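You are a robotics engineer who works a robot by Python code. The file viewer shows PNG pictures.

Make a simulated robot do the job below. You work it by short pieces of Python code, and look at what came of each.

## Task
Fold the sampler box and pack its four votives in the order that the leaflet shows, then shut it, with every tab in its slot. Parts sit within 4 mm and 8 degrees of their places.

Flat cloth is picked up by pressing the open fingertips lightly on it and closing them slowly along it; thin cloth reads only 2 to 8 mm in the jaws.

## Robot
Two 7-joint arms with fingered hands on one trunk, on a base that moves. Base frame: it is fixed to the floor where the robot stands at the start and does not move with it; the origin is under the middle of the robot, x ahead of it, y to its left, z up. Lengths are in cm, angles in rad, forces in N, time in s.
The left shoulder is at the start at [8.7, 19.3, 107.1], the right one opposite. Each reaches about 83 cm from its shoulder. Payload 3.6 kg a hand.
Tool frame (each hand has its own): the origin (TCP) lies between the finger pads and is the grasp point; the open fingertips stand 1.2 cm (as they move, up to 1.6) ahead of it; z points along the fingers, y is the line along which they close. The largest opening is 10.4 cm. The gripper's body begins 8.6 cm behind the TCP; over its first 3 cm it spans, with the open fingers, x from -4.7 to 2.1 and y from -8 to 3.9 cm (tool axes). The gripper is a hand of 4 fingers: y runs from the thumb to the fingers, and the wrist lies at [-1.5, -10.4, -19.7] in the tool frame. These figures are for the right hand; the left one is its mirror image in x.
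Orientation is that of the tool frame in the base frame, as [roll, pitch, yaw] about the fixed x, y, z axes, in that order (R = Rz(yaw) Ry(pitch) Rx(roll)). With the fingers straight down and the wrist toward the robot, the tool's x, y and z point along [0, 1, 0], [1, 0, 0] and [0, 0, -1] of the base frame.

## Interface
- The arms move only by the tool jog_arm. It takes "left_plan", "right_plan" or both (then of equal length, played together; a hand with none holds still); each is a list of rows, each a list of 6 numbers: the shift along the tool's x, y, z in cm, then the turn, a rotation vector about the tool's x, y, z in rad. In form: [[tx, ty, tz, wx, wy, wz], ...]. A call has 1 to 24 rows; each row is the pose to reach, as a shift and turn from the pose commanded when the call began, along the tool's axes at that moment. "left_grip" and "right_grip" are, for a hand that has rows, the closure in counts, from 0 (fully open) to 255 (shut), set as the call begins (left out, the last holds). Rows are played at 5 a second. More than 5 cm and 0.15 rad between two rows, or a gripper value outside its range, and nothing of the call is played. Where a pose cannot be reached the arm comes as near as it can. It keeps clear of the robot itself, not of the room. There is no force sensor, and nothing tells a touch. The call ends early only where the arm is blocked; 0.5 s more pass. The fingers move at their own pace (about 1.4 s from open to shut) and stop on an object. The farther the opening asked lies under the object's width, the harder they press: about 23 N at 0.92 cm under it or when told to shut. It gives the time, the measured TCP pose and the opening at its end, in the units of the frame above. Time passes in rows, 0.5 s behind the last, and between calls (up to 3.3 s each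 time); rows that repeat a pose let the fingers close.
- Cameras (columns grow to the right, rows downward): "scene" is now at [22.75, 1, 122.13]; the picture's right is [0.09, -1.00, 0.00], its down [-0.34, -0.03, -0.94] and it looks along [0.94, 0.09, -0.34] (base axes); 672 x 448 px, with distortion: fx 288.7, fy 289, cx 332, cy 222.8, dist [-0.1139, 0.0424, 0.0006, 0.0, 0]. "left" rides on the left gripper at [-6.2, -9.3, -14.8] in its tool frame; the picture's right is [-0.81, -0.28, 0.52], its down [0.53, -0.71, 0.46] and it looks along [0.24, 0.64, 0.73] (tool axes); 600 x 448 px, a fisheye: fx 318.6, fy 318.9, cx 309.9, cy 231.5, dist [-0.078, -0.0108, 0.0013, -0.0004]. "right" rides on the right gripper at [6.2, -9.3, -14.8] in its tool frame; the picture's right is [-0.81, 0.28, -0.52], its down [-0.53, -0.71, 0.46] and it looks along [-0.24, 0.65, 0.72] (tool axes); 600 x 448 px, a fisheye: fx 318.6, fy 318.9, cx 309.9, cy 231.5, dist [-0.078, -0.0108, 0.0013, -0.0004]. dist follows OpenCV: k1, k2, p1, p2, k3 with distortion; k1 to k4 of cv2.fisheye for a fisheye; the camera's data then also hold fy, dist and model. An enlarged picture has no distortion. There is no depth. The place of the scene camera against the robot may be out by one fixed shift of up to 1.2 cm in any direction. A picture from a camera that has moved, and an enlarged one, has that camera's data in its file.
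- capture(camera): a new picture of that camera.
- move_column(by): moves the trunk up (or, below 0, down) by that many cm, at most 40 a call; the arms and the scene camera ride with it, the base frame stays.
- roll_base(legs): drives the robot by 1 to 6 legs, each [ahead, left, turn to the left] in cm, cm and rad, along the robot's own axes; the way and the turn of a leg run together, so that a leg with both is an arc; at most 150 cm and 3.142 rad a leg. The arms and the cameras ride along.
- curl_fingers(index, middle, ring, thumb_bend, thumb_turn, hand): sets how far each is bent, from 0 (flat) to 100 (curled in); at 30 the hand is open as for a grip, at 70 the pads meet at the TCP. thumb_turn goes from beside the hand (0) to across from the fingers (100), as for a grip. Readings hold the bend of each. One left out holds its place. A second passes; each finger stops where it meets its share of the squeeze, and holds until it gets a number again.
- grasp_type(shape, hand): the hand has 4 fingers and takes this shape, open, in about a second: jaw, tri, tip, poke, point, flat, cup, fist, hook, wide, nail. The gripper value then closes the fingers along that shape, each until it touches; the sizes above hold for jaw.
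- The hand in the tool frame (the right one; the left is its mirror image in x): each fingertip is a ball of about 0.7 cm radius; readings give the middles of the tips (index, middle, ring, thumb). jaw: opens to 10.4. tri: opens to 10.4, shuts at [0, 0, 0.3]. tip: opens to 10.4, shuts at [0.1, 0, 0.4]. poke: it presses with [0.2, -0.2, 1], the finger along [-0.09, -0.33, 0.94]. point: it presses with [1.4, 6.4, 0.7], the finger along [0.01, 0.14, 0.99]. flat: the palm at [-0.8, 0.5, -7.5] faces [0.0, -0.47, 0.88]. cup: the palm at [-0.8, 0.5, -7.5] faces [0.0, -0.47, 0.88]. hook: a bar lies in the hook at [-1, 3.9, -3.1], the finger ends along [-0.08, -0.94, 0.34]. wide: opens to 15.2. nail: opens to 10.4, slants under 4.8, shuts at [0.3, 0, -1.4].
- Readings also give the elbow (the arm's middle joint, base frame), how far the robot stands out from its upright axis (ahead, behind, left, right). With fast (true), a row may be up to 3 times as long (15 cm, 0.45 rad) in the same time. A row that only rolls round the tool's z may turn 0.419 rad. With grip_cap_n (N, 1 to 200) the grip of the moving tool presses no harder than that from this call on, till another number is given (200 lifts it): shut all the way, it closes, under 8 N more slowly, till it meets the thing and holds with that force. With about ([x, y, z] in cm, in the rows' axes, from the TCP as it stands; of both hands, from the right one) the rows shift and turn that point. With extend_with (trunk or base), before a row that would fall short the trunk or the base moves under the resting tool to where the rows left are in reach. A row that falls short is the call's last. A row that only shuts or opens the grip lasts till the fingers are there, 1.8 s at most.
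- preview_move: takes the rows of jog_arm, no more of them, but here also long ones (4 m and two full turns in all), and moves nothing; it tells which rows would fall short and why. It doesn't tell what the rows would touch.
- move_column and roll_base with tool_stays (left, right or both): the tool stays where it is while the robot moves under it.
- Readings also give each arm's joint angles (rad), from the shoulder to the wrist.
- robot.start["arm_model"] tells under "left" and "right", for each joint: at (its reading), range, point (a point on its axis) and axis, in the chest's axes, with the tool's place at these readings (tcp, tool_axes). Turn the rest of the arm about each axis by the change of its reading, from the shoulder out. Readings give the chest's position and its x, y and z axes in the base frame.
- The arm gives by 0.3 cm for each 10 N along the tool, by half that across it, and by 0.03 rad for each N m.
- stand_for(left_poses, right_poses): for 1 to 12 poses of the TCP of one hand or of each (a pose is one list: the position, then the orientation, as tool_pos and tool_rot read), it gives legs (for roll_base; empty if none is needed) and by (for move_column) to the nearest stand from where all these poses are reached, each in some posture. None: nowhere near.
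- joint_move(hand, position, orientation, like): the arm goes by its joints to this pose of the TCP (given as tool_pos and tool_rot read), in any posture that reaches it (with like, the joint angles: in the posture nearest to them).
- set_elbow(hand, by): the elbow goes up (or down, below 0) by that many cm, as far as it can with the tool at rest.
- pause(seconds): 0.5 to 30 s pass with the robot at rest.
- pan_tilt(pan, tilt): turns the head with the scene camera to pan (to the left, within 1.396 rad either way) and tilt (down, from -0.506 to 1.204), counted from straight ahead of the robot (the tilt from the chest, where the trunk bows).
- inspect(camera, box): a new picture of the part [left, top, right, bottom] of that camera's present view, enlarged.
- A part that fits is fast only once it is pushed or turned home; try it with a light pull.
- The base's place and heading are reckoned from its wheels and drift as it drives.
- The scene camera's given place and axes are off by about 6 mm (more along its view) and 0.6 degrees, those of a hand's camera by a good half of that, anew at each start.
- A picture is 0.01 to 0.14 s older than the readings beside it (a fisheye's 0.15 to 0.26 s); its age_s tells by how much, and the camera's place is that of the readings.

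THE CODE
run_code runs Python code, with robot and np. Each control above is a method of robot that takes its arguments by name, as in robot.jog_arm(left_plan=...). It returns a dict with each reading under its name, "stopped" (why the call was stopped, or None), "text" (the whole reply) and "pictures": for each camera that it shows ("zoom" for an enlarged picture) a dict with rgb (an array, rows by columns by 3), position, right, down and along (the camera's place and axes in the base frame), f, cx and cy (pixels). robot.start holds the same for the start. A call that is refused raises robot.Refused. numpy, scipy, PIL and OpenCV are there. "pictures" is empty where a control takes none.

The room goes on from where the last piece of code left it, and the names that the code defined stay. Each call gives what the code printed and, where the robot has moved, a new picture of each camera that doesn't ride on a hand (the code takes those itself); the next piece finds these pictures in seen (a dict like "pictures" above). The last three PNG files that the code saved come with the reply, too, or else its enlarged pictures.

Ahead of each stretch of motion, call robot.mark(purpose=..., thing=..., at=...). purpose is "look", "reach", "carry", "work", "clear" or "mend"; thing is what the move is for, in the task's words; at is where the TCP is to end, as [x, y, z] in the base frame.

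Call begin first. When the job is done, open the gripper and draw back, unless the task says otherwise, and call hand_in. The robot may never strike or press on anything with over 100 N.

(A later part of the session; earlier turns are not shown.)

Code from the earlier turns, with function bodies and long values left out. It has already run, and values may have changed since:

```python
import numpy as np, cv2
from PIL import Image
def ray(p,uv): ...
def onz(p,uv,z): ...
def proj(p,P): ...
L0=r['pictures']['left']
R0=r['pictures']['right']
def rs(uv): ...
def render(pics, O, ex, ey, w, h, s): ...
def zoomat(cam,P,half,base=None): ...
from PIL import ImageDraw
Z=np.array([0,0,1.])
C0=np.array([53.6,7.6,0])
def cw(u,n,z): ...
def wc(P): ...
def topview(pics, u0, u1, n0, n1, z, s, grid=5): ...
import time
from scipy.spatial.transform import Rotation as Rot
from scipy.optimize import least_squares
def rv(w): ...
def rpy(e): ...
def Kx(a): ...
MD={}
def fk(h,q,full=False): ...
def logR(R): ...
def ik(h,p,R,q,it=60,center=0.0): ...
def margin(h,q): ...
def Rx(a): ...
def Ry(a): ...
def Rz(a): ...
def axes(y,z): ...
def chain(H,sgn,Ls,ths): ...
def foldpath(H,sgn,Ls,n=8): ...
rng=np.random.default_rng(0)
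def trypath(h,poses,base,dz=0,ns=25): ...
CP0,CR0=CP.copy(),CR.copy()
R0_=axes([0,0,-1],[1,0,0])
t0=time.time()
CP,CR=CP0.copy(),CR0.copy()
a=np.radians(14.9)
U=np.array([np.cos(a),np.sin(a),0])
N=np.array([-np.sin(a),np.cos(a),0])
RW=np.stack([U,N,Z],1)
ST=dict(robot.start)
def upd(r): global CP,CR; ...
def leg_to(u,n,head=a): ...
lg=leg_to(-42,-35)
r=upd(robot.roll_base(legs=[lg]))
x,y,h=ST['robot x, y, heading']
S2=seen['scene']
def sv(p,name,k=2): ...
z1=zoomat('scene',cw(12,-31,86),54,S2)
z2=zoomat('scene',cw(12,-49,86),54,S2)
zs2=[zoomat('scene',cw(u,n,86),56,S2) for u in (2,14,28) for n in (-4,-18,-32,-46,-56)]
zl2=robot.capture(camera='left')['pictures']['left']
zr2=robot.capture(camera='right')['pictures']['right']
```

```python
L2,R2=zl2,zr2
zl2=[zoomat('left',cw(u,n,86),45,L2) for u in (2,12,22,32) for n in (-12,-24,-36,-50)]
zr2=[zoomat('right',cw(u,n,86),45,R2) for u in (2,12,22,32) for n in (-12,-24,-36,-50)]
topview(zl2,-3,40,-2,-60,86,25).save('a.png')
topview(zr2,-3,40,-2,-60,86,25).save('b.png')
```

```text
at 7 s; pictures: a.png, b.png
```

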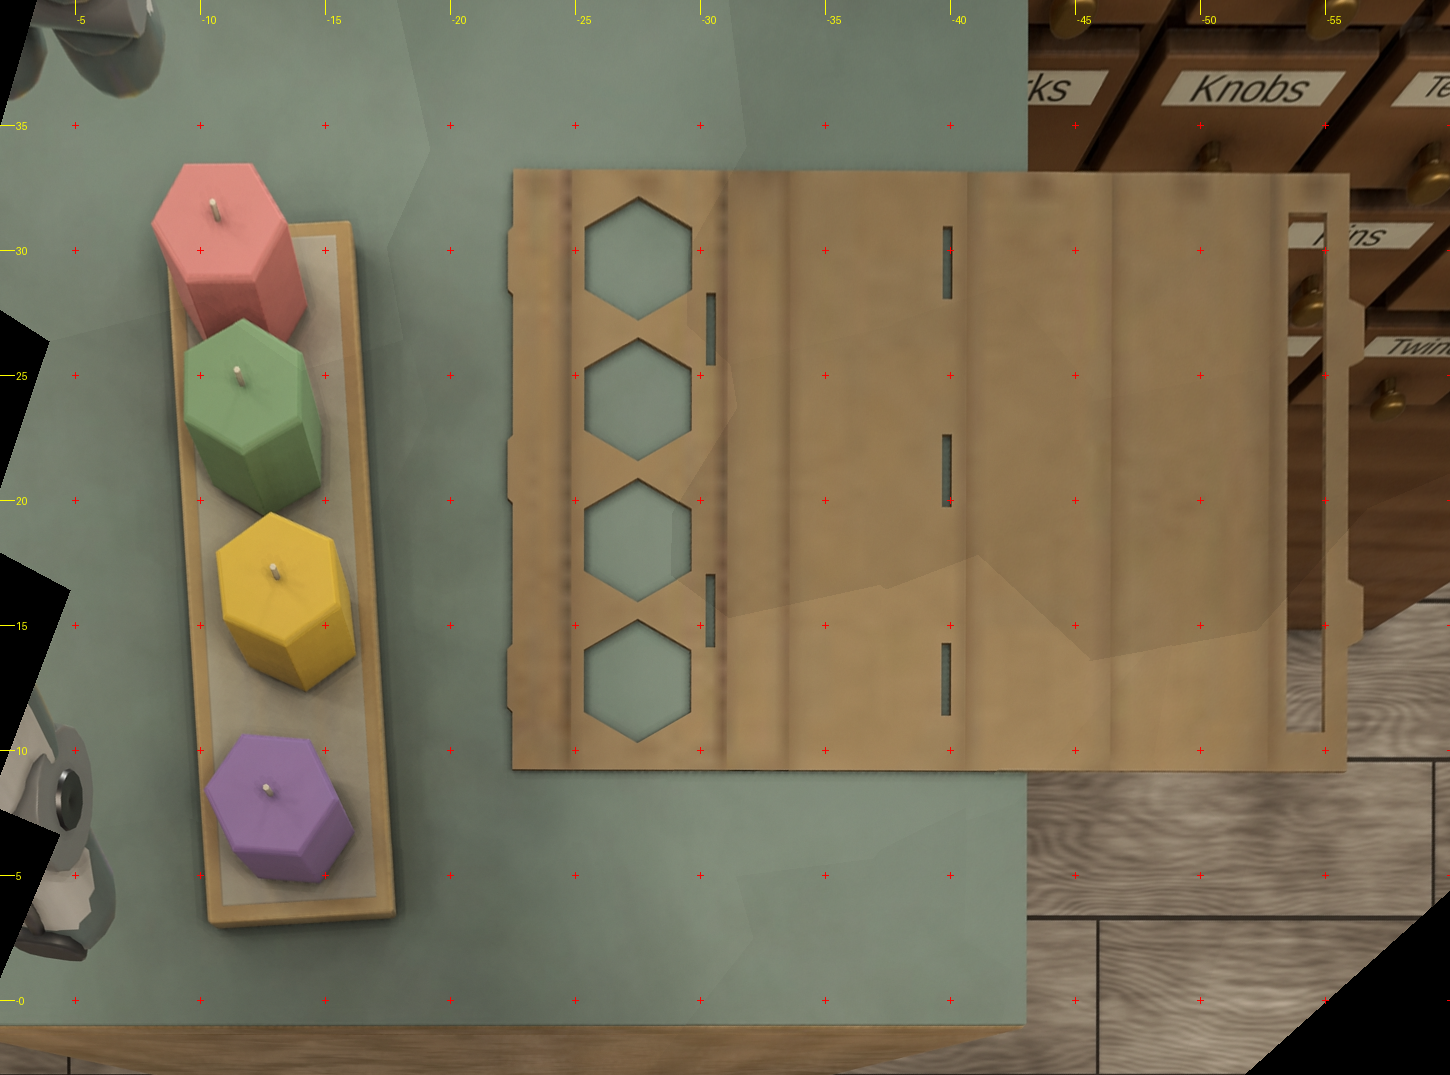

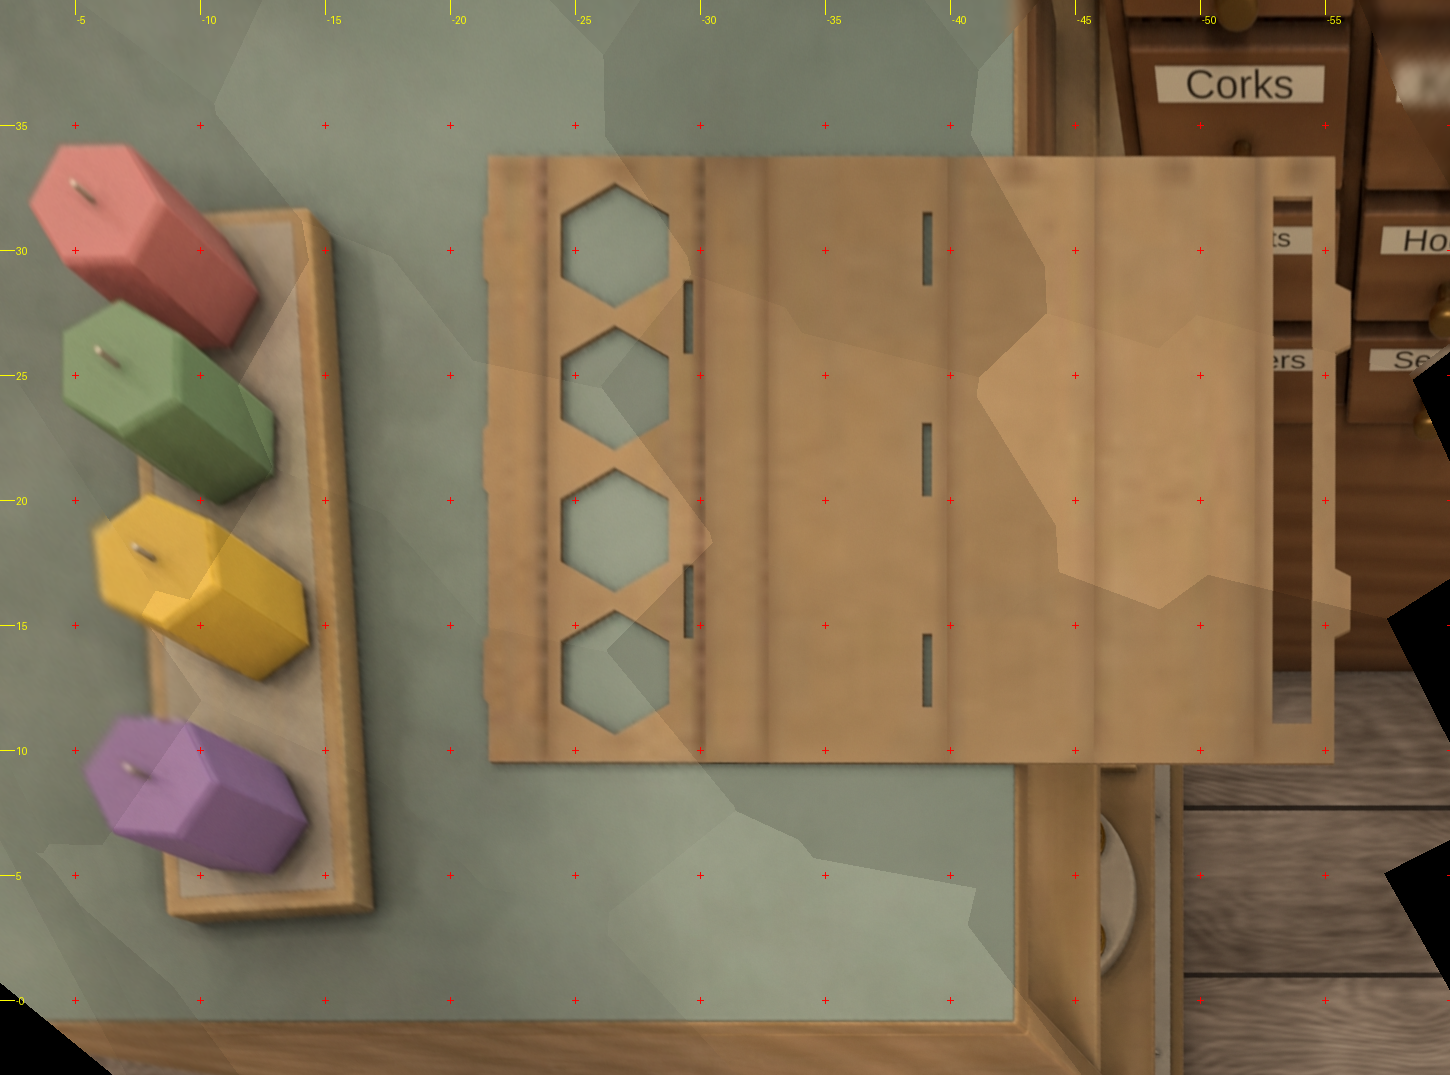

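```python
def camR(p): return np.stack([p['right'],p['down'],p['along']],1)
CAL={c:np.zeros(6) for c in('left','right','scene')}
OBS=[]  # (cam, Rnom, pos_nom, dir_nom(base frame), key, sigma_cm)
def addtop(cam,base,pts,keys,u1,n0,s,z,ang,sig=0.05):
    UU=np.array([np.cos(ang),np.sin(ang),0]);NN=np.array([-np.sin(ang),np.cos(ang),0])
    for (x,y),k in zip(pts,keys):
        P=C0+(u1-y/s)*UU+(n0-x/s)*NN+z*Z;d=P-base['position']
        OBS.append((cam,camR(base),np.array(base['position']),d/np.linalg.norm(d),k,sig))
K4=lambda g:[(g,1,0),(g,1,1),(g,0,0),(g,0,1)]
a0=np.radians(15.3)
addtop('left',L0,[(576,278),(1312,283),(571,805),(1305,810)],K4('A'),46,2,22,86,a0,0.08)
addtop('right',R0,[(566,257),(1313,261),(562,793)],K4('A'),46,2,22,86,a0,0.08)
addtop('left',L2,[(513,169),(1350,173),(512,769),(1347,771)],K4('B'),40,-2,25,86,a)
addtop('right',R2,[(488,156),(1335,157),(489,761),(1334,761)],K4('B'),40,-2,25,86,a)
addtop('scene',S2,[(505,236),(1273,224),(510,784),(1274,776)],K4('B'),46,2,22,86,a)
PAR=dict(z=86.5,L=24.,W=33.5,A=np.array([9.5,-24,0.]),B=np.array([9.3,-22,0.]))
FREE={}
def keypt(k,par):
    if k[0]=='fix':return np.array(k[1])
    if k[0]=='pt':return par[k[1]]
    g=par[k[0]];d=Rz(g[2])@[k[1]*par['L'],-k[2]*par['W'],0]
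    return cw(g[0]+d[0],g[1]+d[1],par['z'])
PRI=[]
def solve(show=True):
    names=list(PAR);sizes=[np.size(PAR[k]) for k in names]
    x0=np.concatenate([np.atleast_1d(PAR[k]) for k in names]+[CAL[c] for c in CAL])
    def un(x):
        par={};i=0
        for k,s in zip(names,sizes):par[k]=x[i] if s==1 else x[i:i+s];i+=s
        return par,{c:x[i+6*j:i+6*j+6] for j,c in enumerate(CAL)}
    def f(x):
        par,cal=un(x);r=[]
        for cam,Rn,o,d,k,sig in OBS:
            c=cal[cam];o2=o+Rn@c[:3];d2=Rn@rv(c[3:])@Rn.T@d;v=keypt(k,par)-o2
            r+=list(np.cross(v,d2)/sig)
        for c in cal:
            s=(0.7,0.008) if c=='scene' else (0.25,0.005)
            r+=list(cal[c][:3]/s[0])+list(cal[c][3:]/s[1])
        for g in PRI:r+=list(np.atleast_1d(g(par)))
        return np.array(r)
    s=least_squares(f,x0,loss='soft_l1',f_scale=2);par,cal=un(s.x);PAR.update(par);CAL.update(cal)
    sd,_=un(np.sqrt(np.diag(np.linalg.pinv(s.jac.T@s.jac))))
    if show:
        print('cost',round(s.cost,1),'n',len(OBS))
        for k in par:print(k,np.round(par[k],3),'+-',np.round(sd[k],2))
        for c in cal:print(c,cal[c][:3],np.degrees(cal[c][3:]))
    return f(s.x)[:3*len(OBS)].reshape(-1,3)
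res=solve();print(np.linalg.norm(res,axis=1))
```

```text
cost 5.8 n 19
z 87.47 +- 0.62
L 23.256 +- 0.31
W 32.607 +- 0.42
A [  8.7  -23.17   0.  ] +- [0.5  0.33 0.  ]
B [  8.67 -22.6   -0.  ] +- [0.33 0.29 0.  ]
left [-0.17 -0.06 -0.19] [-0.07  0.24 -0.12]
right [-0.12  0.08  0.15] [-0.09 -0.16 -0.1 ]
scene [0.59 0.16 0.36] [-0.31  0.13  0.44]
[0.32 0.44 0.86 0.51 0.43 0.65 1.23 0.74 0.63 0.12 0.58 0.6  0.37 0.22 0.77 0.27 0.33 0.11 0.16]
at 7 s; pictures: none, as the robot has not moved
```

```python
robot.mark(purpose='reach',thing='sampler box blank',at=[67.4,-50.2,119.6])
r=upd(robot.move_column(by=20,tool_stays='both'));print(r['text'])
```

```text
time: 10.9
left_tool_pos: [60.99, -7.77, 116.47]
left_tool_rot: [-3.141, -0.002, 1.824]
left_opening: 10.35
left_shape: jaw
left_bend: [30.0, 30.0, 30.0, 30.0, 97.0]
left_fingertips: [[-0.69, 5.75, 0.31], [1.14, 5.86, 0.42], [2.81, 6.03, 0.04], [0.05, -5.87, 0.28]]
left_joint angles: [1.876, 1.028, -1.29, 2.208, 1.176, -1.55, 1.14]
left_elbow: [31.92, 12.04, 128.93]
right_tool_pos: [67.61, -50.18, 119.43]
right_tool_rot: [3.141, -0.001, 1.825]
right_opening: 10.39
right_shape: jaw
right_bend: [30.0, 30.0, 30.0, 30.0, 97.0]
right_fingertips: [[0.58, 5.79, 0.26], [-1.15, 5.86, 0.46], [-2.84, 5.9, 0.06], [0.04, -5.93, 0.29]]
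right_joint angles: [0.126, 2.142, 0.365, 2.297, 1.548, -0.937, 1.058]
right_elbow: [41.93, -77.65, 144.67]
trunk travel left (down, up): [-50.0, 3.6]
robot x, y, heading: [21.99, -36.66, 0.252]
stands out: [52.5, 26.0, 51.2, 52.8]
chest position: [23.54, -36.14, 127.98]
chest axes: [[0.9318, 0.241, -0.2714], [-0.2504, 0.9681, 0.0], [0.2627, 0.0679, 0.9625]]
head pan, tilt: [0.0, 0.682]
at 11 s; pictures: scene
```

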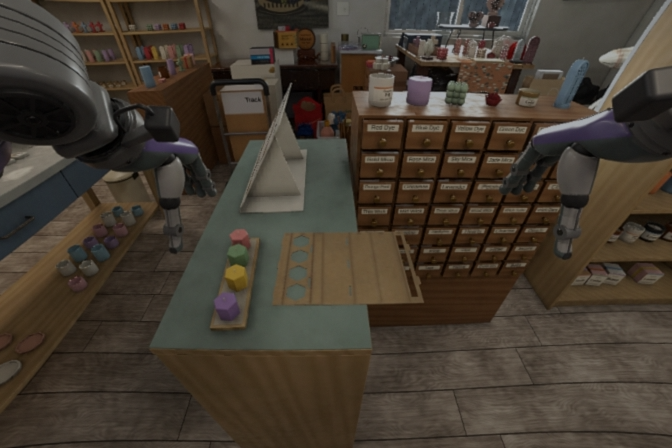

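```python
def fixp(p,base,cam):
    Rn=camR(base);c=CAL[cam];D=Rn@rv(c[3:])@Rn.T;q=dict(p)
    q['position']=np.array(p['position'])+Rn@c[:3]
    for k in('right','down','along'):q[k]=D@np.array(p[k])
    return q
class View:
    def __init__(s,cam):
        s.cam=cam;s.raw=robot.capture(camera=cam)['pictures'][cam];s.zs=[]
    @property
    def p(s):return fixp(s.raw,s.raw,s.cam)
    def zoom(s,P,half=None):
        half=half or (56 if s.cam=='scene' else 45)
        z=zoomat(s.cam,np.array(P)+s.raw['position']-s.p['position'],half,s.raw);s.zs.append(z);return fixp(z,s.raw,s.cam)
    def all(s):return [fixp(z,s.raw,s.cam) for z in s.zs]
    def add(s,P,key,sig=0.04):
        # P: a world point on the sight line as seen with the present calibration
        p=s.p;d=np.array(P)-p['position'];d/=np.linalg.norm(d);Rn=camR(s.raw);d=Rn@rv(-CAL[s.cam][3:])@Rn.T@d
        OBS.append((s.cam,Rn,np.array(s.raw['position']),d,key,sig))
def crop(z,P,ex,ey,size,px=330,lab='',tick=0.5):
    s=px/size;im=Image.fromarray(render(z,np.array(P)-size/2*np.array(ex)-size/2*np.array(ey),ex,ey,size+1e-6,size+1e-6,s));
    arr=np.asarray(im).astype(float);arr=np.clip(arr*min(2.5,215/max(1,np.percentile(arr,99))),0,255);im=Image.fromarray(arr.astype(np.uint8))
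    d=ImageDraw.Draw(im);c=px/2
    for k in np.arange(-int(size/2/tick),int(size/2/tick)+1)*tick*s:
        d.line([(c+k,c-3),(c+k,c+3)],fill=(255,0,0));d.line([(c-3,c+k),(c+3,c+k)],fill=(255,0,0))
    d.text((3,3),lab,fill=(255,255,0));return im
def montage(ims,name,cols=4):
    w,h=ims[0].size;rows=-(-len(ims)//cols);M=Image.new('RGB',(w*cols,h*rows))
    for i,m in enumerate(ims):M.paste(m,(i%cols*w,i//cols*h))
    M.save(name)
VS3=View('scene');VL3=View('left');VR3=View('right')
ims=[]
for V in(VS3,):
    for k in K4('B'):
        P=keypt(k,PAR);ims.append(crop([V.zoom(P)],P,-N,-U,3,300,V.cam+str(k)))
def tool(h): return np.array(ST[h+'_tool_pos']),rpy(ST[h+'_tool_rot'])
def tips(h): p,R=tool(h);return p+np.array(ST[h+'_fingertips'])@R.T
def facing(V,P):
    d=np.array(P)-V.p['position'];d/=np.linalg.norm(d);ex=np.array(V.p['right']);ex=ex-d*(d@ex);ex/=np.linalg.norm(ex);return ex,np.cross(d,ex)
for h in('left','right'):
    for i in(0,1,2,3):
        P=tips(h)[i];ims.append(crop([VS3.zoom(P)],P,*facing(VS3,P),6,300,h+str(i)))
montage(ims,'a.png')
```

```text
at 11 s; pictures: a.png
```

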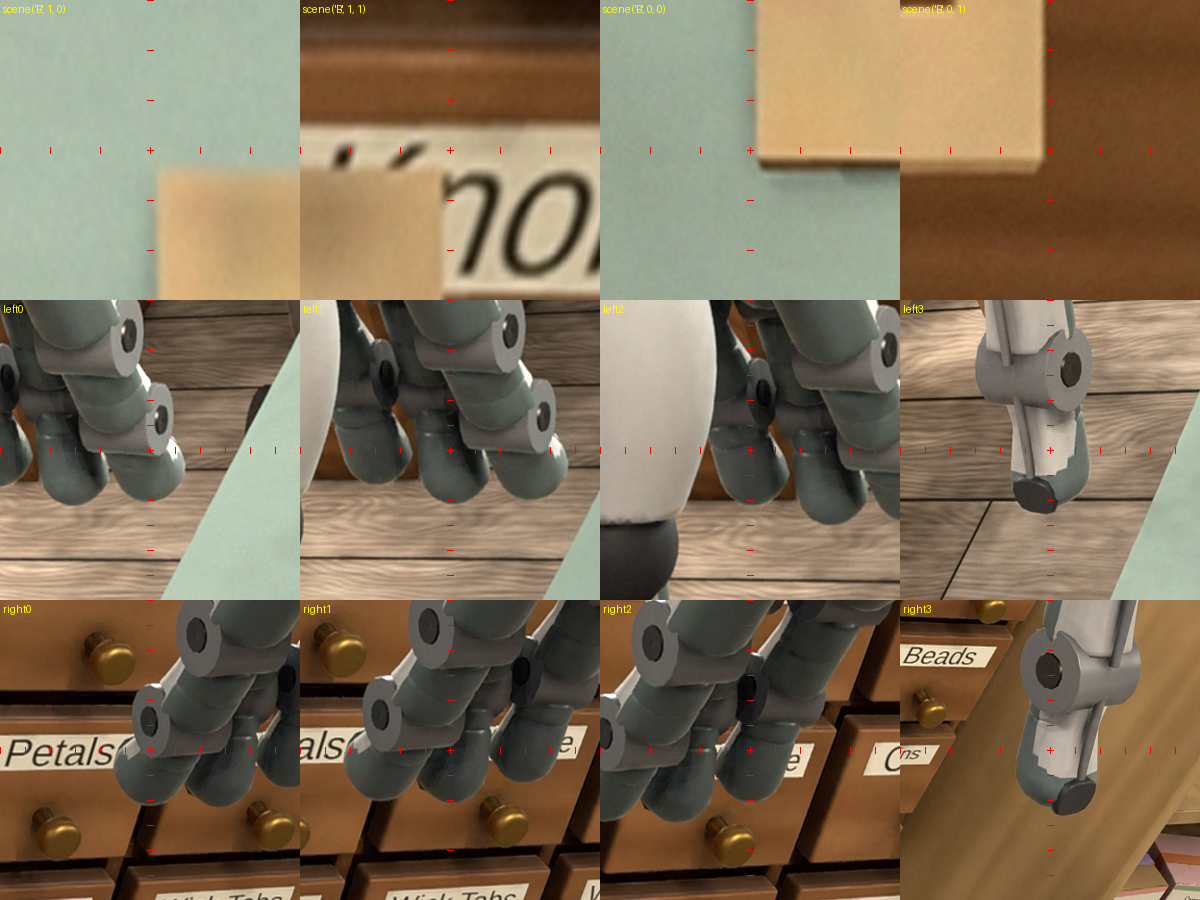

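```python
pend=[]
for k,(dx,dy) in zip(K4('B'),[(0.08,0.19),(-0.08,0.19),(0.08,0.08),(-0.05,0.08)]):
    VS3.add(keypt(k,PAR)-dx*N-dy*U,k,0.06)
for h in('left','right'):
    P=tips(h)[1];ex,ey=facing(VS3,P);VS3.add(P+0.04*ex+0.28*ey,('fix',tuple(P)),0.15)
res=solve();print(np.linalg.norm(res,axis=1))
def chestW():
    return wc(ST['chest position']),RW.T@np.array(ST['chest axes']).T
def toolW(h):
    p,R=tool(h);return wc(p),RW.T@R
def fkW(h,q):
    cp,cr=chestW();p,R,pts,_=fk(h,q,True);return cp+cr@p,cr@R,cp+pts@cr.T
def ikW(h,P,R,q,**k):
    cp,cr=chestW();return ik(h,cr.T@(np.array(P)-cp),cr.T@R,q,**k)
for h in('left','right'):
    print(toolW(h)[0],fkW(h,ST[h+'_joint angles'])[0],fkW(h,ST[h+'_joint angles'])[2][[1,3,5]])
```

```text
cost 6.3 n 25
z 87.991 +- 0.19
L 23.027 +- 0.12
W 32.281 +- 0.14
A [  8.44 -22.95   0.  ] +- [0.24 0.16 0.  ]
B [  8.52 -22.71   0.  ] +- [0.19 0.12 0.  ]
left [-0.12 -0.15 -0.26] [-0.07  0.24 -0.15]
right [-0.21 -0.03  0.13] [-0.03 -0.19 -0.09]
scene [ 0.59 -0.08  0.33] [-0.28  0.1   0.43]
[0.33 0.47 0.91 0.47 0.39 0.58 1.27 0.71 0.64 0.05 0.62 0.71 0.32 0.25 0.69 0.3  0.36 0.05 0.26 0.08 0.24 0.18 0.23 0.17 0.15]
[  3.19 -16.75 116.47] [  3.23 -16.82 116.32] [[-38.24 -15.29 127.44]
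 [-19.58   9.84 128.8 ]
 [ -7.14 -15.26 136.08]]
[ -1.32 -59.44 119.43] [ -1.44 -59.48 119.5 ] [[-38.51 -53.81 127.44]
 [-33.36 -79.53 144.58]
 [-11.87 -60.9  139.24]]
at 11 s; pictures: none, as the robot has not moved
```

```python
ims=[]
for V,h in((VL3,'right'),(VR3,'left')):
    p,R=tool(h)
    for c,sz in(([0,0,-6],26),([0,5,-2],8),([0,-6,-2],8)):
        P=p+R@c;uv=proj(V.p,P)[0];print(V.cam,uv)
        if 0<uv[0]<600 and 0<uv[1]<448:
            ims.append(crop([V.zoom(P,100 if sz>10 else 45)],P,R[:,1],R[:,2],sz,500,h,1))
montage(ims,'a.png',3)
for u in (0,12,22,32):
    for n in (-12,-24,-36,-50):VL3.zoom(cw(u,n,88))
topview(VL3.all(),-3,36,-8,-58,88,30).save('b.png')
```

```text
left [ -2.29 434.83]
left [610.29  23.33]
left [-33.91 371.56]
right [24.89 17.32]
right [45.35 22.39]
right [-11.4   70.81]
at 11 s; pictures: a.png, b.png
```

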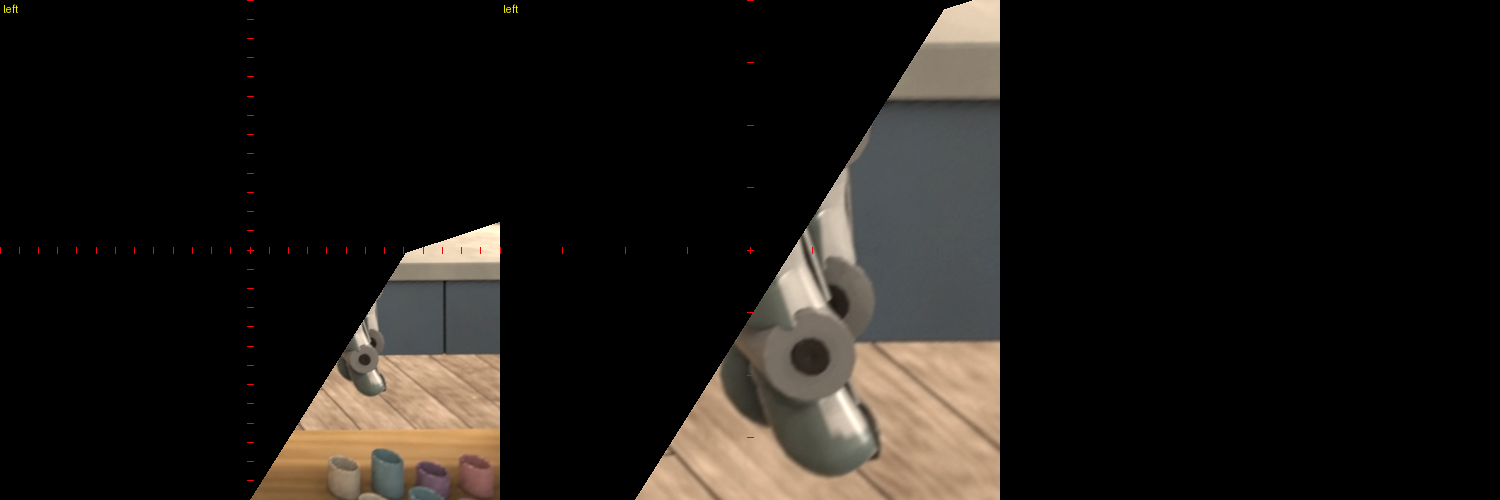

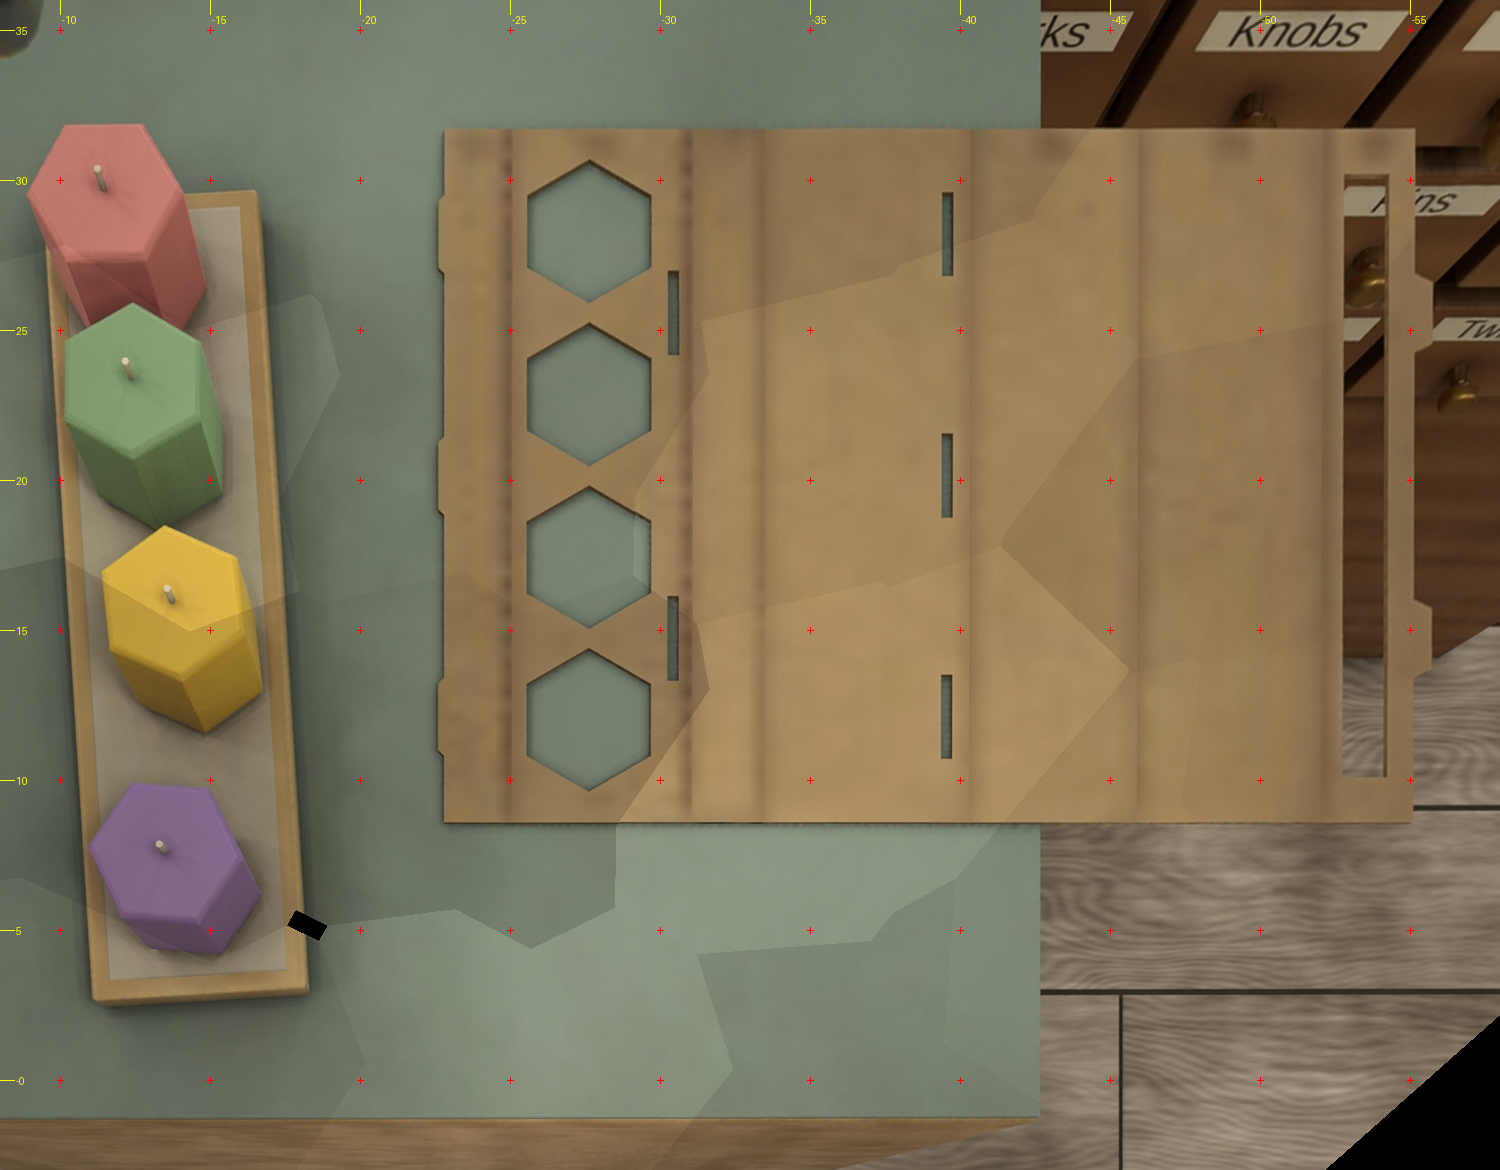

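```python
CMD={h:toolW(h) for h in('left','right')}
def baseP(P): return cw(*P)
def rows_of(h,poses):
    P0,R0=CMD[h];return [[float(x) for x in np.r_[R0.T@(np.array(P)-P0),logR(R0.T@R)]] for P,R in poses]
def seg(A,B,n,ease=True):
    (P0,R0),(P1,R1)=A,B;w=logR(R0.T@R1);out=[]
    for i in range(1,n+1):
        t=i/n
        if ease:t=0.5*t+0.5*(0.5-0.5*np.cos(np.pi*t))
        out.append((np.array(P0)*(1-t)+np.array(P1)*t,R0@rv(w*t)))
    return out
def nrows(A,B,dp=4.,da=0.12):
    return int(max(1,np.ceil(1.29*max(np.linalg.norm(np.array(A[0])-B[0])/dp,np.linalg.norm(logR(A[1].T@B[1]))/da))))
def line(A,B,dp=4.5,da=0.14): return seg(A,B,nrows(A,B,dp,da))
def curve(A,vias,B,n=None,dp=4.6,da=0.14,turn_end=1.0):
    # Bezier through control points, orientation slerped (done at share turn_end)
    C=[np.array(A[0],float)]+[np.array(v,float) for v in vias]+[np.array(B[0],float)];w=logR(A[1].T@B[1])
    def at(t):
        c=C
        while len(c)>1:c=[c[i]*(1-t)+c[i+1]*t for i in range(len(c)-1)]
        s=min(1,t/turn_end);return c[0],A[1]@rv(w*s)
    for m in ([n] if n else range(2,80)):
        ts=[0.6*t+0.4*(0.5-0.5*np.cos(np.pi*t)) for t in np.arange(m+1)/m];ps=[at(t) for t in ts]
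        if n or all(np.linalg.norm(p[0]-q[0])<dp and np.linalg.norm(logR(p[1].T@q[1]))<da for p,q in zip(ps,ps[1:])):return ps[1:]
def show(h):
    P,R=toolW(h);Pc,Rc=CMD[h]
    print(h,'tcp',P,'off',P-Pc,'rot off deg',np.degrees(logR(R@Rc.T)),'open',ST[h+'_opening'],'q',np.array(ST[h+'_joint angles']))
def go(left=None,right=None,quiet=False,**kw):
    n=max(len(left or []),len(right or []));pl={}
    for h,p in(('left',left),('right',right)):
        if p:pl[h]=list(p)+[p[-1]]*(n-len(p))
    k=-(-n//24);cuts=[round(i*n/k) for i in range(k+1)]
    for i,j in zip(cuts,cuts[1:]):
        args={h+'_plan':rows_of(h,p[i:j]) for h,p in pl.items()};args.update(kw)
        r=upd(robot.jog_arm(**args));kw={k_:v for k_,v in kw.items() if not k_.endswith('_grip')}
        for h,p in pl.items():CMD[h]=(np.array(p[j-1][0],float),p[j-1][1])
        extra=[l for l in r['text'].split('\n') if not any(l.startswith(s) for s in('time','left_','right_','trunk','robot x','stands','chest','head'))]
        if extra:print(extra)
        if r.get('stopped'):break
    if not quiet:
        for h in pl:show(h)
    return r
def prev(h,poses):
    r=robot.preview_move(**{h+'_plan':rows_of(h,poses)});print(r['text']);return r
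def tipsW(h): return wc(tips(h))
def mark(p,t,P): robot.mark(purpose=p,thing=t,at=[round(float(x),1) for x in cw(*P)])
def down(yaw): return axes([np.cos(yaw),np.sin(yaw),0],[0,0,-1])
def spheres(h,P,R,elbow=None,op=1.0):
    s=1 if h=='right' else -1;L=[]
    for x in(0.6,-1.1,-2.8):
        o=op if x>0 else 1
        L+=[(x,2.3,-8,1.3),(x,2.8+1.8*o,-4,1.0),(x,0.7+5.2*o,0.3,0.8)]
    L+=[(0,-0.8-5.2*op,0.2,0.8),(0,-2-4*op,-2,1.1),(0,-4-2*op,-6,1.5),(0,-5.5,-10,2.5),(-1.2,0,-9.5,3.5),(-1.3,-3.5,-12,3.8),(-1.5,-7,-15.3,4),(6.2,-9.3,-15.5,2.6),(-1.5,-10.4,-19.7,4.5)]
    L=np.array(L);L[:,0]*=s;W=np.c_[P+L[:,:3]@R.T,L[:,3]]
    if elbow is not None:W=np.vstack([W]+[np.r_[W[-1,:3]*(1-t)+elbow*t,5] for t in(0.2,0.4,0.6,0.8,1)])
    return W
def gap(A,B):
    D=np.linalg.norm(A[:,None,:3]-B[None,:,:3],axis=2)-A[:,None,3]-B[None,:,3];i=np.unravel_index(D.argmin(),D.shape);return round(D.min(),1),int(i[0]),int(i[1])
cp,cr=chestW();CP,CR=cp,cr
Rp0=axes([0,0,-1],[1,0,0])
poses=[(P,Rx(a_)@Rp0) for P,a_ in foldpath([-3.6,-30.9,87.9],1,[2.43,5.94,1.2])]
res=trypath('left',poses,(0,0),0,ns=40)
for r in res:print(round(r[0],2),r[2],r[1][0],r[1][-1])
QL=res[0][1];print(QL)
TP=np.array([-0.28,5.83,0.36])
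for yaw in(40,55,70):
  for up in(21,24):
    R=down(np.radians(yaw))@Rx(np.radians(10))
    P=np.array([up,-37,88.7])-R@TP
    q,e=ikW('right',P,R,ST['right_joint angles'],center=1.0)
    P2=P+[-12.5,2.5,0];q2,e2=ikW('right',P2,R,q,center=1.0)
    B=spheres('right',P2,R,fkW('right',q2)[2][3])
    g=[gap(spheres('left',*pp,fkW('left',ql)[2][3],0),B) for pp,ql in zip(poses,QL)]
    print(yaw,up,'thumb z',(P+R@[0,-6,0.2])[2].round(1),q,round(e,3),q2,min(g),int(np.argmin([x[0] for x in g])))
```

```text
0.28 True [ 0.03  0.52 -0.71  2.16  2.59  1.05  1.04] [-0.03  0.27 -0.64  1.83  0.31  0.15 -1.85]
-0.74 False [ 0.31  0.71 -1.06  2.16 -0.54 -1.22 -1.8 ] [ 0.15  0.12 -0.92  1.97 -1.33 -1.58 -3.  ]
-0.91 False [-0.3  -0.33 -0.06  2.16 -0.15 -0.65  2.94] [-0.32 -0.36 -0.15  2.18 -0.49 -0.66  3.  ]
[[ 0.03  0.52 -0.71  2.16  2.59  1.05  1.04]
 [ 0.01  0.39 -0.69  2.18  2.47  1.19  0.78]
 [-0.03  0.24 -0.66  2.17  2.28  1.25  0.52]
 [-0.04  0.12 -0.68  2.13  2.08  1.29  0.34]
 [-0.02  0.05 -0.73  2.06  1.88  1.35  0.21]
 [ 0.01  0.01 -0.78  1.97  1.7   1.4   0.11]
 [ 0.05 -0.03 -0.82  1.85  1.54  1.44  0.01]
 [ 0.08 -0.06 -0.86  1.73  1.39  1.48 -0.08]
 [ 0.1  -0.06 -0.87  1.64  1.27  1.5  -0.16]
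 [ 0.12 -0.06 -0.87  1.56  1.16  1.5  -0.25]
 [ 0.14 -0.04 -0.87  1.49  1.06  1.5  -0.35]
 [ 0.15 -0.02 -0.88  1.43  0.97  1.48 -0.46]
 [ 0.17  0.01 -0.89  1.4   0.88  1.46 -0.57]
 [ 0.18  0.05 -0.9   1.38  0.81  1.41 -0.7 ]
 [ 0.19  0.1  -0.91  1.38  0.75  1.35 -0.83]
 [ 0.19  0.15 -0.92  1.4   0.7   1.26 -0.97]
 [ 0.19  0.2  -0.93  1.44  0.67  1.16 -1.11]
 [ 0.18  0.25 -0.93  1.49  0.64  1.04 -1.26]
 [ 0.17  0.3  -0.91  1.55  0.62  0.9  -1.4 ]
 [ 0.14  0.33 -0.88  1.62  0.6   0.73 -1.55]
 [ 0.09  0.34 -0.81  1.69  0.56  0.55 -1.69]
 [ 0.03  0.32 -0.72  1.76  0.47  0.35 -1.8 ]
 [-0.03  0.27 -0.64  1.83  0.31  0.15 -1.85]]
40 21 thumb z 90.9 [-1.15  2.57  0.96  1.26  1.71 -0.53  0.2 ] 0.99 [-1.15  2.57  0.94  1.78  1.04 -0.62  0.95] (np.float64(1.3), 5, 10) 18
40 24 thumb z 90.9 [-1.15  2.57  0.97  1.12  1.85 -0.55  0.03] 1.22 [-1.15  2.57  0.95  1.66  1.17 -0.59  0.8 ] (np.float64(3.6), 5, 16) 15
55 21 thumb z 90.9 [-1.15  2.57  0.97  1.12  2.1  -0.58 -0.44] 1.081 [-1.15  2.57  0.92  1.68  1.38 -0.5   0.37] (np.float64(3.4), 5, 10) 21
55 24 thumb z 90.9 [-1.15  2.57  0.98  0.98  2.21 -0.63 -0.56] 1.337 [-1.15  2.57  0.94  1.56  1.55 -0.5   0.18] (np.float64(5.1), 5, 16) 16
70 21 thumb z 90.9 [-1.15  2.57  0.99  0.96  2.36 -0.72 -0.94] 1.277 [-1.15  2.57  0.92  1.56  1.84 -0.5  -0.32] (np.float64(6.2), 5, 10) 21
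70 24 thumb z 90.9 [-1.15  2.57  1.03  0.77  2.43 -0.8  -1.04] 1.666 [-1.15  2.57  0.94  1.42  1.99 -0.54 -0.48] (np.float64(7.3), 5, 16) 16
at 11 s; pictures: none, as the robot has not moved
```

```python
def sols(h,P,R,ns=30):
    out=[];m=MD[h]
    for s in range(ns):
        q,e=ikW(h,P,R,rng.uniform(m['lo'],m['hi']),it=70,center=1.0)
        if e<0.01 and not any(np.abs(q-x).max()<0.25 for x in out):out.append(q)
    return sorted(out,key=lambda q:-margin(h,q))
for yaw,up in((50,23),(60,22),(60,24)):
    R=down(np.radians(yaw))@Rx(np.radians(10));P=np.array([up,-37,88.7])-R@TP
    print(yaw,up,[(q,round(margin('right',q),2),fkW('right',q)[2][3]) for q in sols('right',P,R)])
    path=curve(CMD['right'],[P+[-3,-3,16]],(P,R));print(len(path))
    prev('right',path+seg((P,R),(P+[-12.5,2.5,0],R),4))
```

```text
50 23 [(array([ 1.43,  0.27, -1.25,  0.85,  1.31, -1.01, -0.4 ]), np.float64(0.67), array([ -9.98, -59.6 , 115.83])), (array([ 1.33,  0.22, -0.96,  0.85,  1.08, -1.13, -0.45]), np.float64(0.62), array([-10.8 , -58.4 , 113.53])), (array([ 1.21,  0.1 , -0.56,  0.85,  0.75, -1.27, -0.56]), np.float64(0.5), array([-11.89, -55.55, 110.98])), (array([ 1.41,  0.26, -1.19,  0.85, -1.87,  1.04,  2.74]), np.float64(0.27), array([-10.12, -59.43, 115.4 ])), (array([ 1.55,  0.29, -1.57,  0.85, -1.56,  0.88,  2.76]), np.float64(0.24), array([ -9.08, -60.07, 118.64]))]
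12
right hand would fall short: row 8, 9, 10, 11, 12, 13, 14, 15, 16 (row 8: joint 1, 2 at its end (1 is at the shoulder); short by 1.7 cm and 0.035 rad; another posture of the arm reaches the last pose; with extend_with the robot looks for a place from which the rows are in reach)
right fingertips at the last pose, as now bent (base frame): [[71.7, -22.7, 88.9], [73.2, -23.4, 88.8], [74.8, -24.1, 89.2], [67.3, -33.4, 91.0]]
60 22 [(array([ 1.37,  0.22, -1.02,  0.77,  1.24, -1.14, -0.69]), np.float64(0.62), array([-10.24, -58.27, 114.65])), (array([ 1.49,  0.26, -1.37,  0.76, -1.6 ,  1.01,  2.48]), np.float64(0.52), array([ -9.4 , -59.29, 117.19]))]
12
right hand would fall short: row 8, 9, 10, 11, 12, 13, 14, 15, 16 (row 8: joint 1, 2 at its end (1 is at the shoulder); short by 1.3 cm and 0.035 rad; another posture of the arm reaches the last pose; with extend_with the robot looks for a place from which the rows are in reach)
right fingertips at the last pose, as now bent (base frame): [[70.7, -23.1, 88.9], [72.3, -23.5, 88.8], [74.0, -23.9, 89.2], [68.2, -34.4, 91.0]]
60 24 [(array([ 1.48,  0.11, -1.16,  0.46,  1.44, -1.07, -0.85]), np.float64(0.42), array([ -8.82, -54.65, 117.44])), (array([ 1.42,  0.06, -0.8 ,  0.46,  1.1 , -1.15, -0.88]), np.float64(0.42), array([ -9.21, -53.84, 116.3 ])), (array([ 1.52,  0.12, -1.36,  0.46, -1.51,  1.02,  2.29]), np.float64(0.42), array([ -8.6 , -54.87, 118.14])), (array([ 1.5 , -0.3 ,  1.22,  0.46, -0.75, -1.22, -1.31]), np.float64(0.1), array([ -9.37, -47.3 , 117.9 ])), (array([ 1.62, -0.31,  1.81,  0.46,  1.88,  1.11,  1.75]), np.float64(0.09), array([ -8.79, -47.21, 119.99]))]
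12
right hand would fall short: row 8, 9, 10, 11, 12, 13, 14, 15, 16 (row 8: joint 1, 2 at its end (1 is at the shoulder); short by 2.7 cm and 0.087 rad; another posture of the arm reaches the last pose; with extend_with the robot looks for a place from which the rows are in reach)
right fingertips at the last pose, as now bent (base frame): [[72.6, -22.6, 88.9], [74.3, -23.0, 88.8], [75.9, -23.4, 89.2], [70.2, -33.9, 91.0]]
at 11 s; pictures: scene
```

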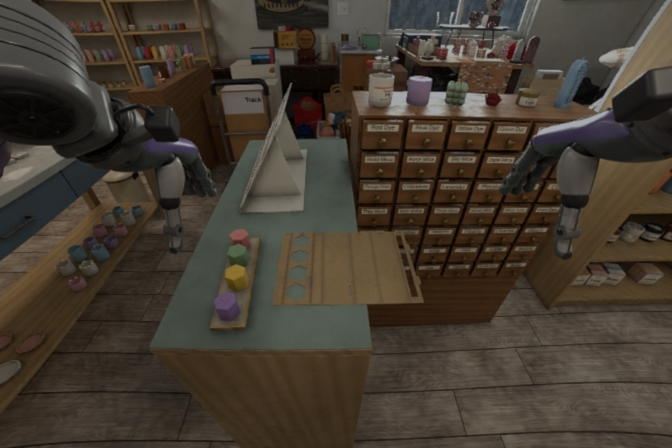

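```python
def jsim(h,q1,n=10):
    q0=np.array(ST[h+'_joint angles'])
    for t in np.linspace(0,1,n+1):
        P,R,pts=fkW(h,q0*(1-t)+q1*t);S=spheres(h,P,R,pts[3]);ov=S[(S[:,0]+S[:,3]>-1.25)]
        print(round(t,1),P,'lowest over counter',np.round((ov[:,2]-ov[:,3]).min(),1) if len(ov) else None)
def jmove(h,P,R,q=None):
    r=upd(robot.joint_move(hand=h,position=[float(x) for x in cw(*P)],orientation=[float(x) for x in Rot.from_matrix(RW@R).as_euler('xyz')],**({'like':[float(x) for x in q]} if q is not None else {})))
    CMD[h]=(np.array(P,float),R);show(h);return r
RH=down(np.radians(55))@Rx(np.radians(10));PH=np.array([23,-37,88.7])-RH@TP
q,e=ikW('right',PH+[0,0,7],RH,[1.45,0.4,-1.25,1.0,1.3,-1.1,-0.4]);print(q,e)
jsim('right',q)
```

```text
[ 1.53  0.3  -1.21  0.92  1.37 -1.16 -0.45] 9.28388695529284e-08
0.0 [ -1.44 -59.48 119.5 ] lowest over counter 118.4
0.1 [  1.13 -66.14 120.37] lowest over counter 119.3
0.2 [  2.74 -71.66 118.69] lowest over counter 117.5
0.3 [  4.25 -74.92 114.84] lowest over counter 113.3
0.4 [  6.2  -75.27 109.75] lowest over counter 107.8
0.5 [  8.69 -72.65 104.54] lowest over counter 102.3
0.6 [ 11.44 -67.59 100.14] lowest over counter 97.7
0.7 [ 14.03 -60.96  97.12] lowest over counter 94.7
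0.8 [ 16.2  -53.83  95.64] lowest over counter 93.3
0.9 [ 17.94 -47.13  95.64] lowest over counter 93.5
1.0 [ 19.51 -41.49  97.06] lowest over counter 94.9
at 11 s; pictures: none, as the robot has not moved
```

```python
mark('reach','base panel of the sampler box',PH)
r=jmove('right',PH+[0,0,7],RH,q);print(r['text']);print(tipsW('right'))
VR4=View('right');sv(VR4.raw,'a.png')
```

```text
right tcp [ 19.55 -41.39  97.14] off [0.03 0.1  0.07] rot off deg [-0.    0.   -0.04] open 10.39 q [ 1.49  0.28 -1.15  0.89  1.32 -1.18 -0.47]
time: 14.7
left_tool_pos: [60.98, -7.76, 116.52]
left_tool_rot: [-3.141, -0.002, 1.824]
left_opening: 10.35
left_shape: jaw
left_bend: [30.0, 30.0, 30.0, 30.0, 97.0]
left_fingertips: [[-0.69, 5.75, 0.31], [1.14, 5.86, 0.42], [2.81, 6.03, 0.04], [0.05, -5.87, 0.28]]
left_joint angles: [1.864, 1.028, -1.299, 2.206, 1.168, -1.539, 1.14]
left_elbow: [31.64, 12.16, 128.98]
right_tool_pos: [83.13, -27.37, 97.14]
right_tool_rot: [-2.967, 0.0, 2.79]
right_opening: 10.39
right_shape: jaw
right_bend: [30.0, 30.0, 30.0, 30.0, 97.0]
right_fingertips: [[0.58, 5.79, 0.26], [-1.15, 5.86, 0.46], [-2.84, 5.9, 0.06], [0.04, -5.93, 0.29]]
right_joint angles: [1.492, 0.281, -1.145, 0.892, 1.319, -1.183, -0.471]
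right_elbow: [59.96, -52.99, 118.75]
trunk travel left (down, up): [-50.0, 3.6]
robot x, y, heading: [21.99, -36.66, 0.252]
stands out: [68.7, 26.0, 51.2, 33.1]
chest position: [23.24, -36.18, 128.33]
chest axes: [[0.9345, 0.2417, -0.2612], [-0.2504, 0.9682, 0.0001], [0.2529, 0.0653, 0.9653]]
head pan, tilt: [0.0, 0.682]
[[ 22.32 -36.42  95.88]
 [ 23.75 -37.39  95.67]
 [ 25.2  -38.27  96.06]
 [ 16.13 -46.19  97.88]]
at 15 s; pictures: scene, a.png
```

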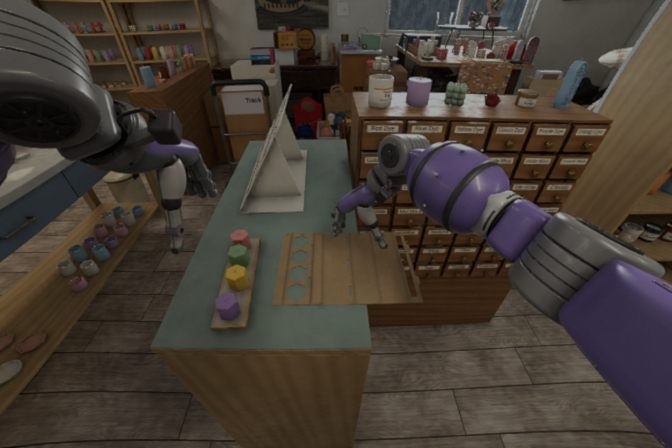

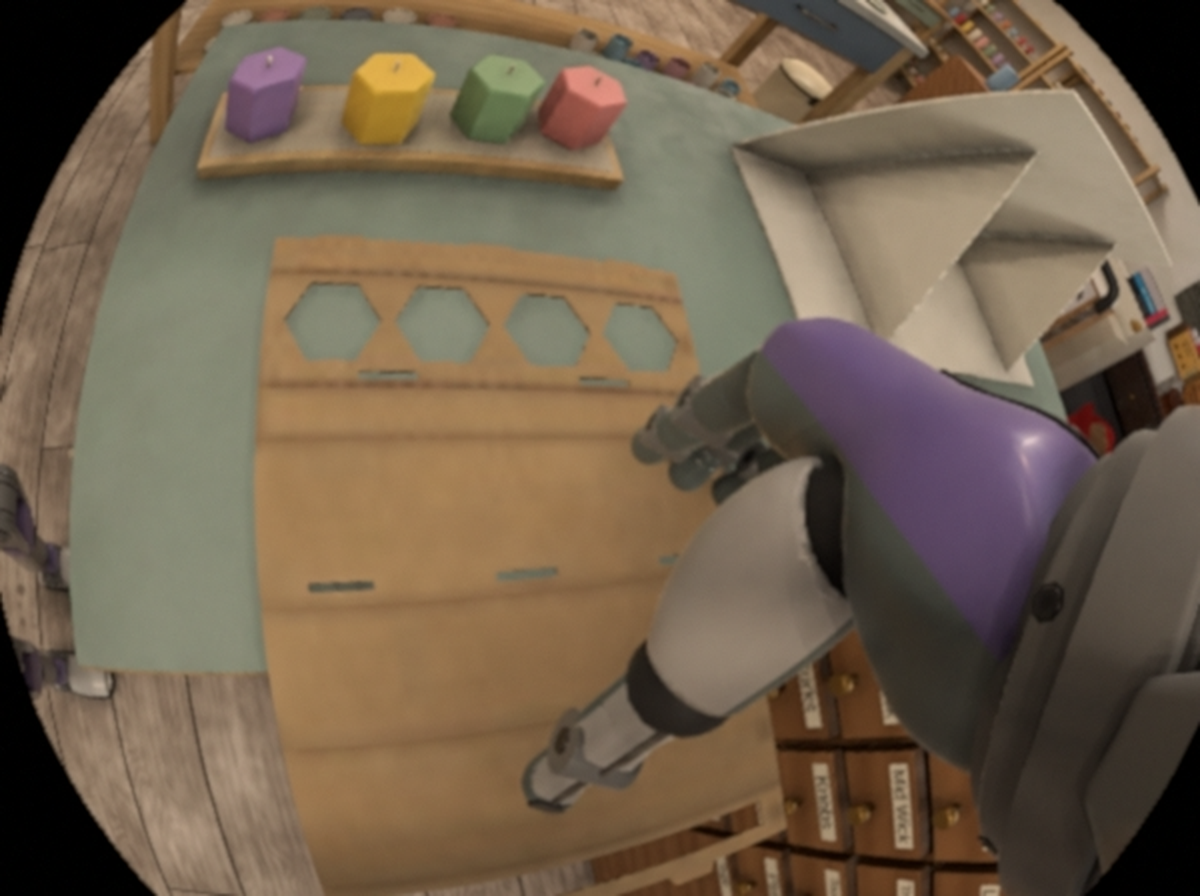

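```python
ims=[]
for k in [('B',1,0),('B',0,0)]:
    P=keypt(k,PAR);ims.append(crop([VR4.zoom(P)],P,-N,-U,3,300,'r'+str(k)))
VS4=View('scene')
for k in K4('B'):
    P=keypt(k,PAR);ims.append(crop([VS4.zoom(P)],P,-N,-U,3,300,'s'+str(k)))
for i in(0,1):
    P=tips('right')[i];ims.append(crop([VS4.zoom(P)],P,*facing(VS4,P),6,300,'tip'+str(i)))
montage(ims,'a.png')
for u in(10,15):
    for n in(-24,-29,-34,-39,-44):VR4.zoom(cw(u,n,88),55)
topview(VR4.all(),7,19,-22,-47,88,60,1).save('b.png')
```

```text
at 15 s; pictures: a.png, b.png
```

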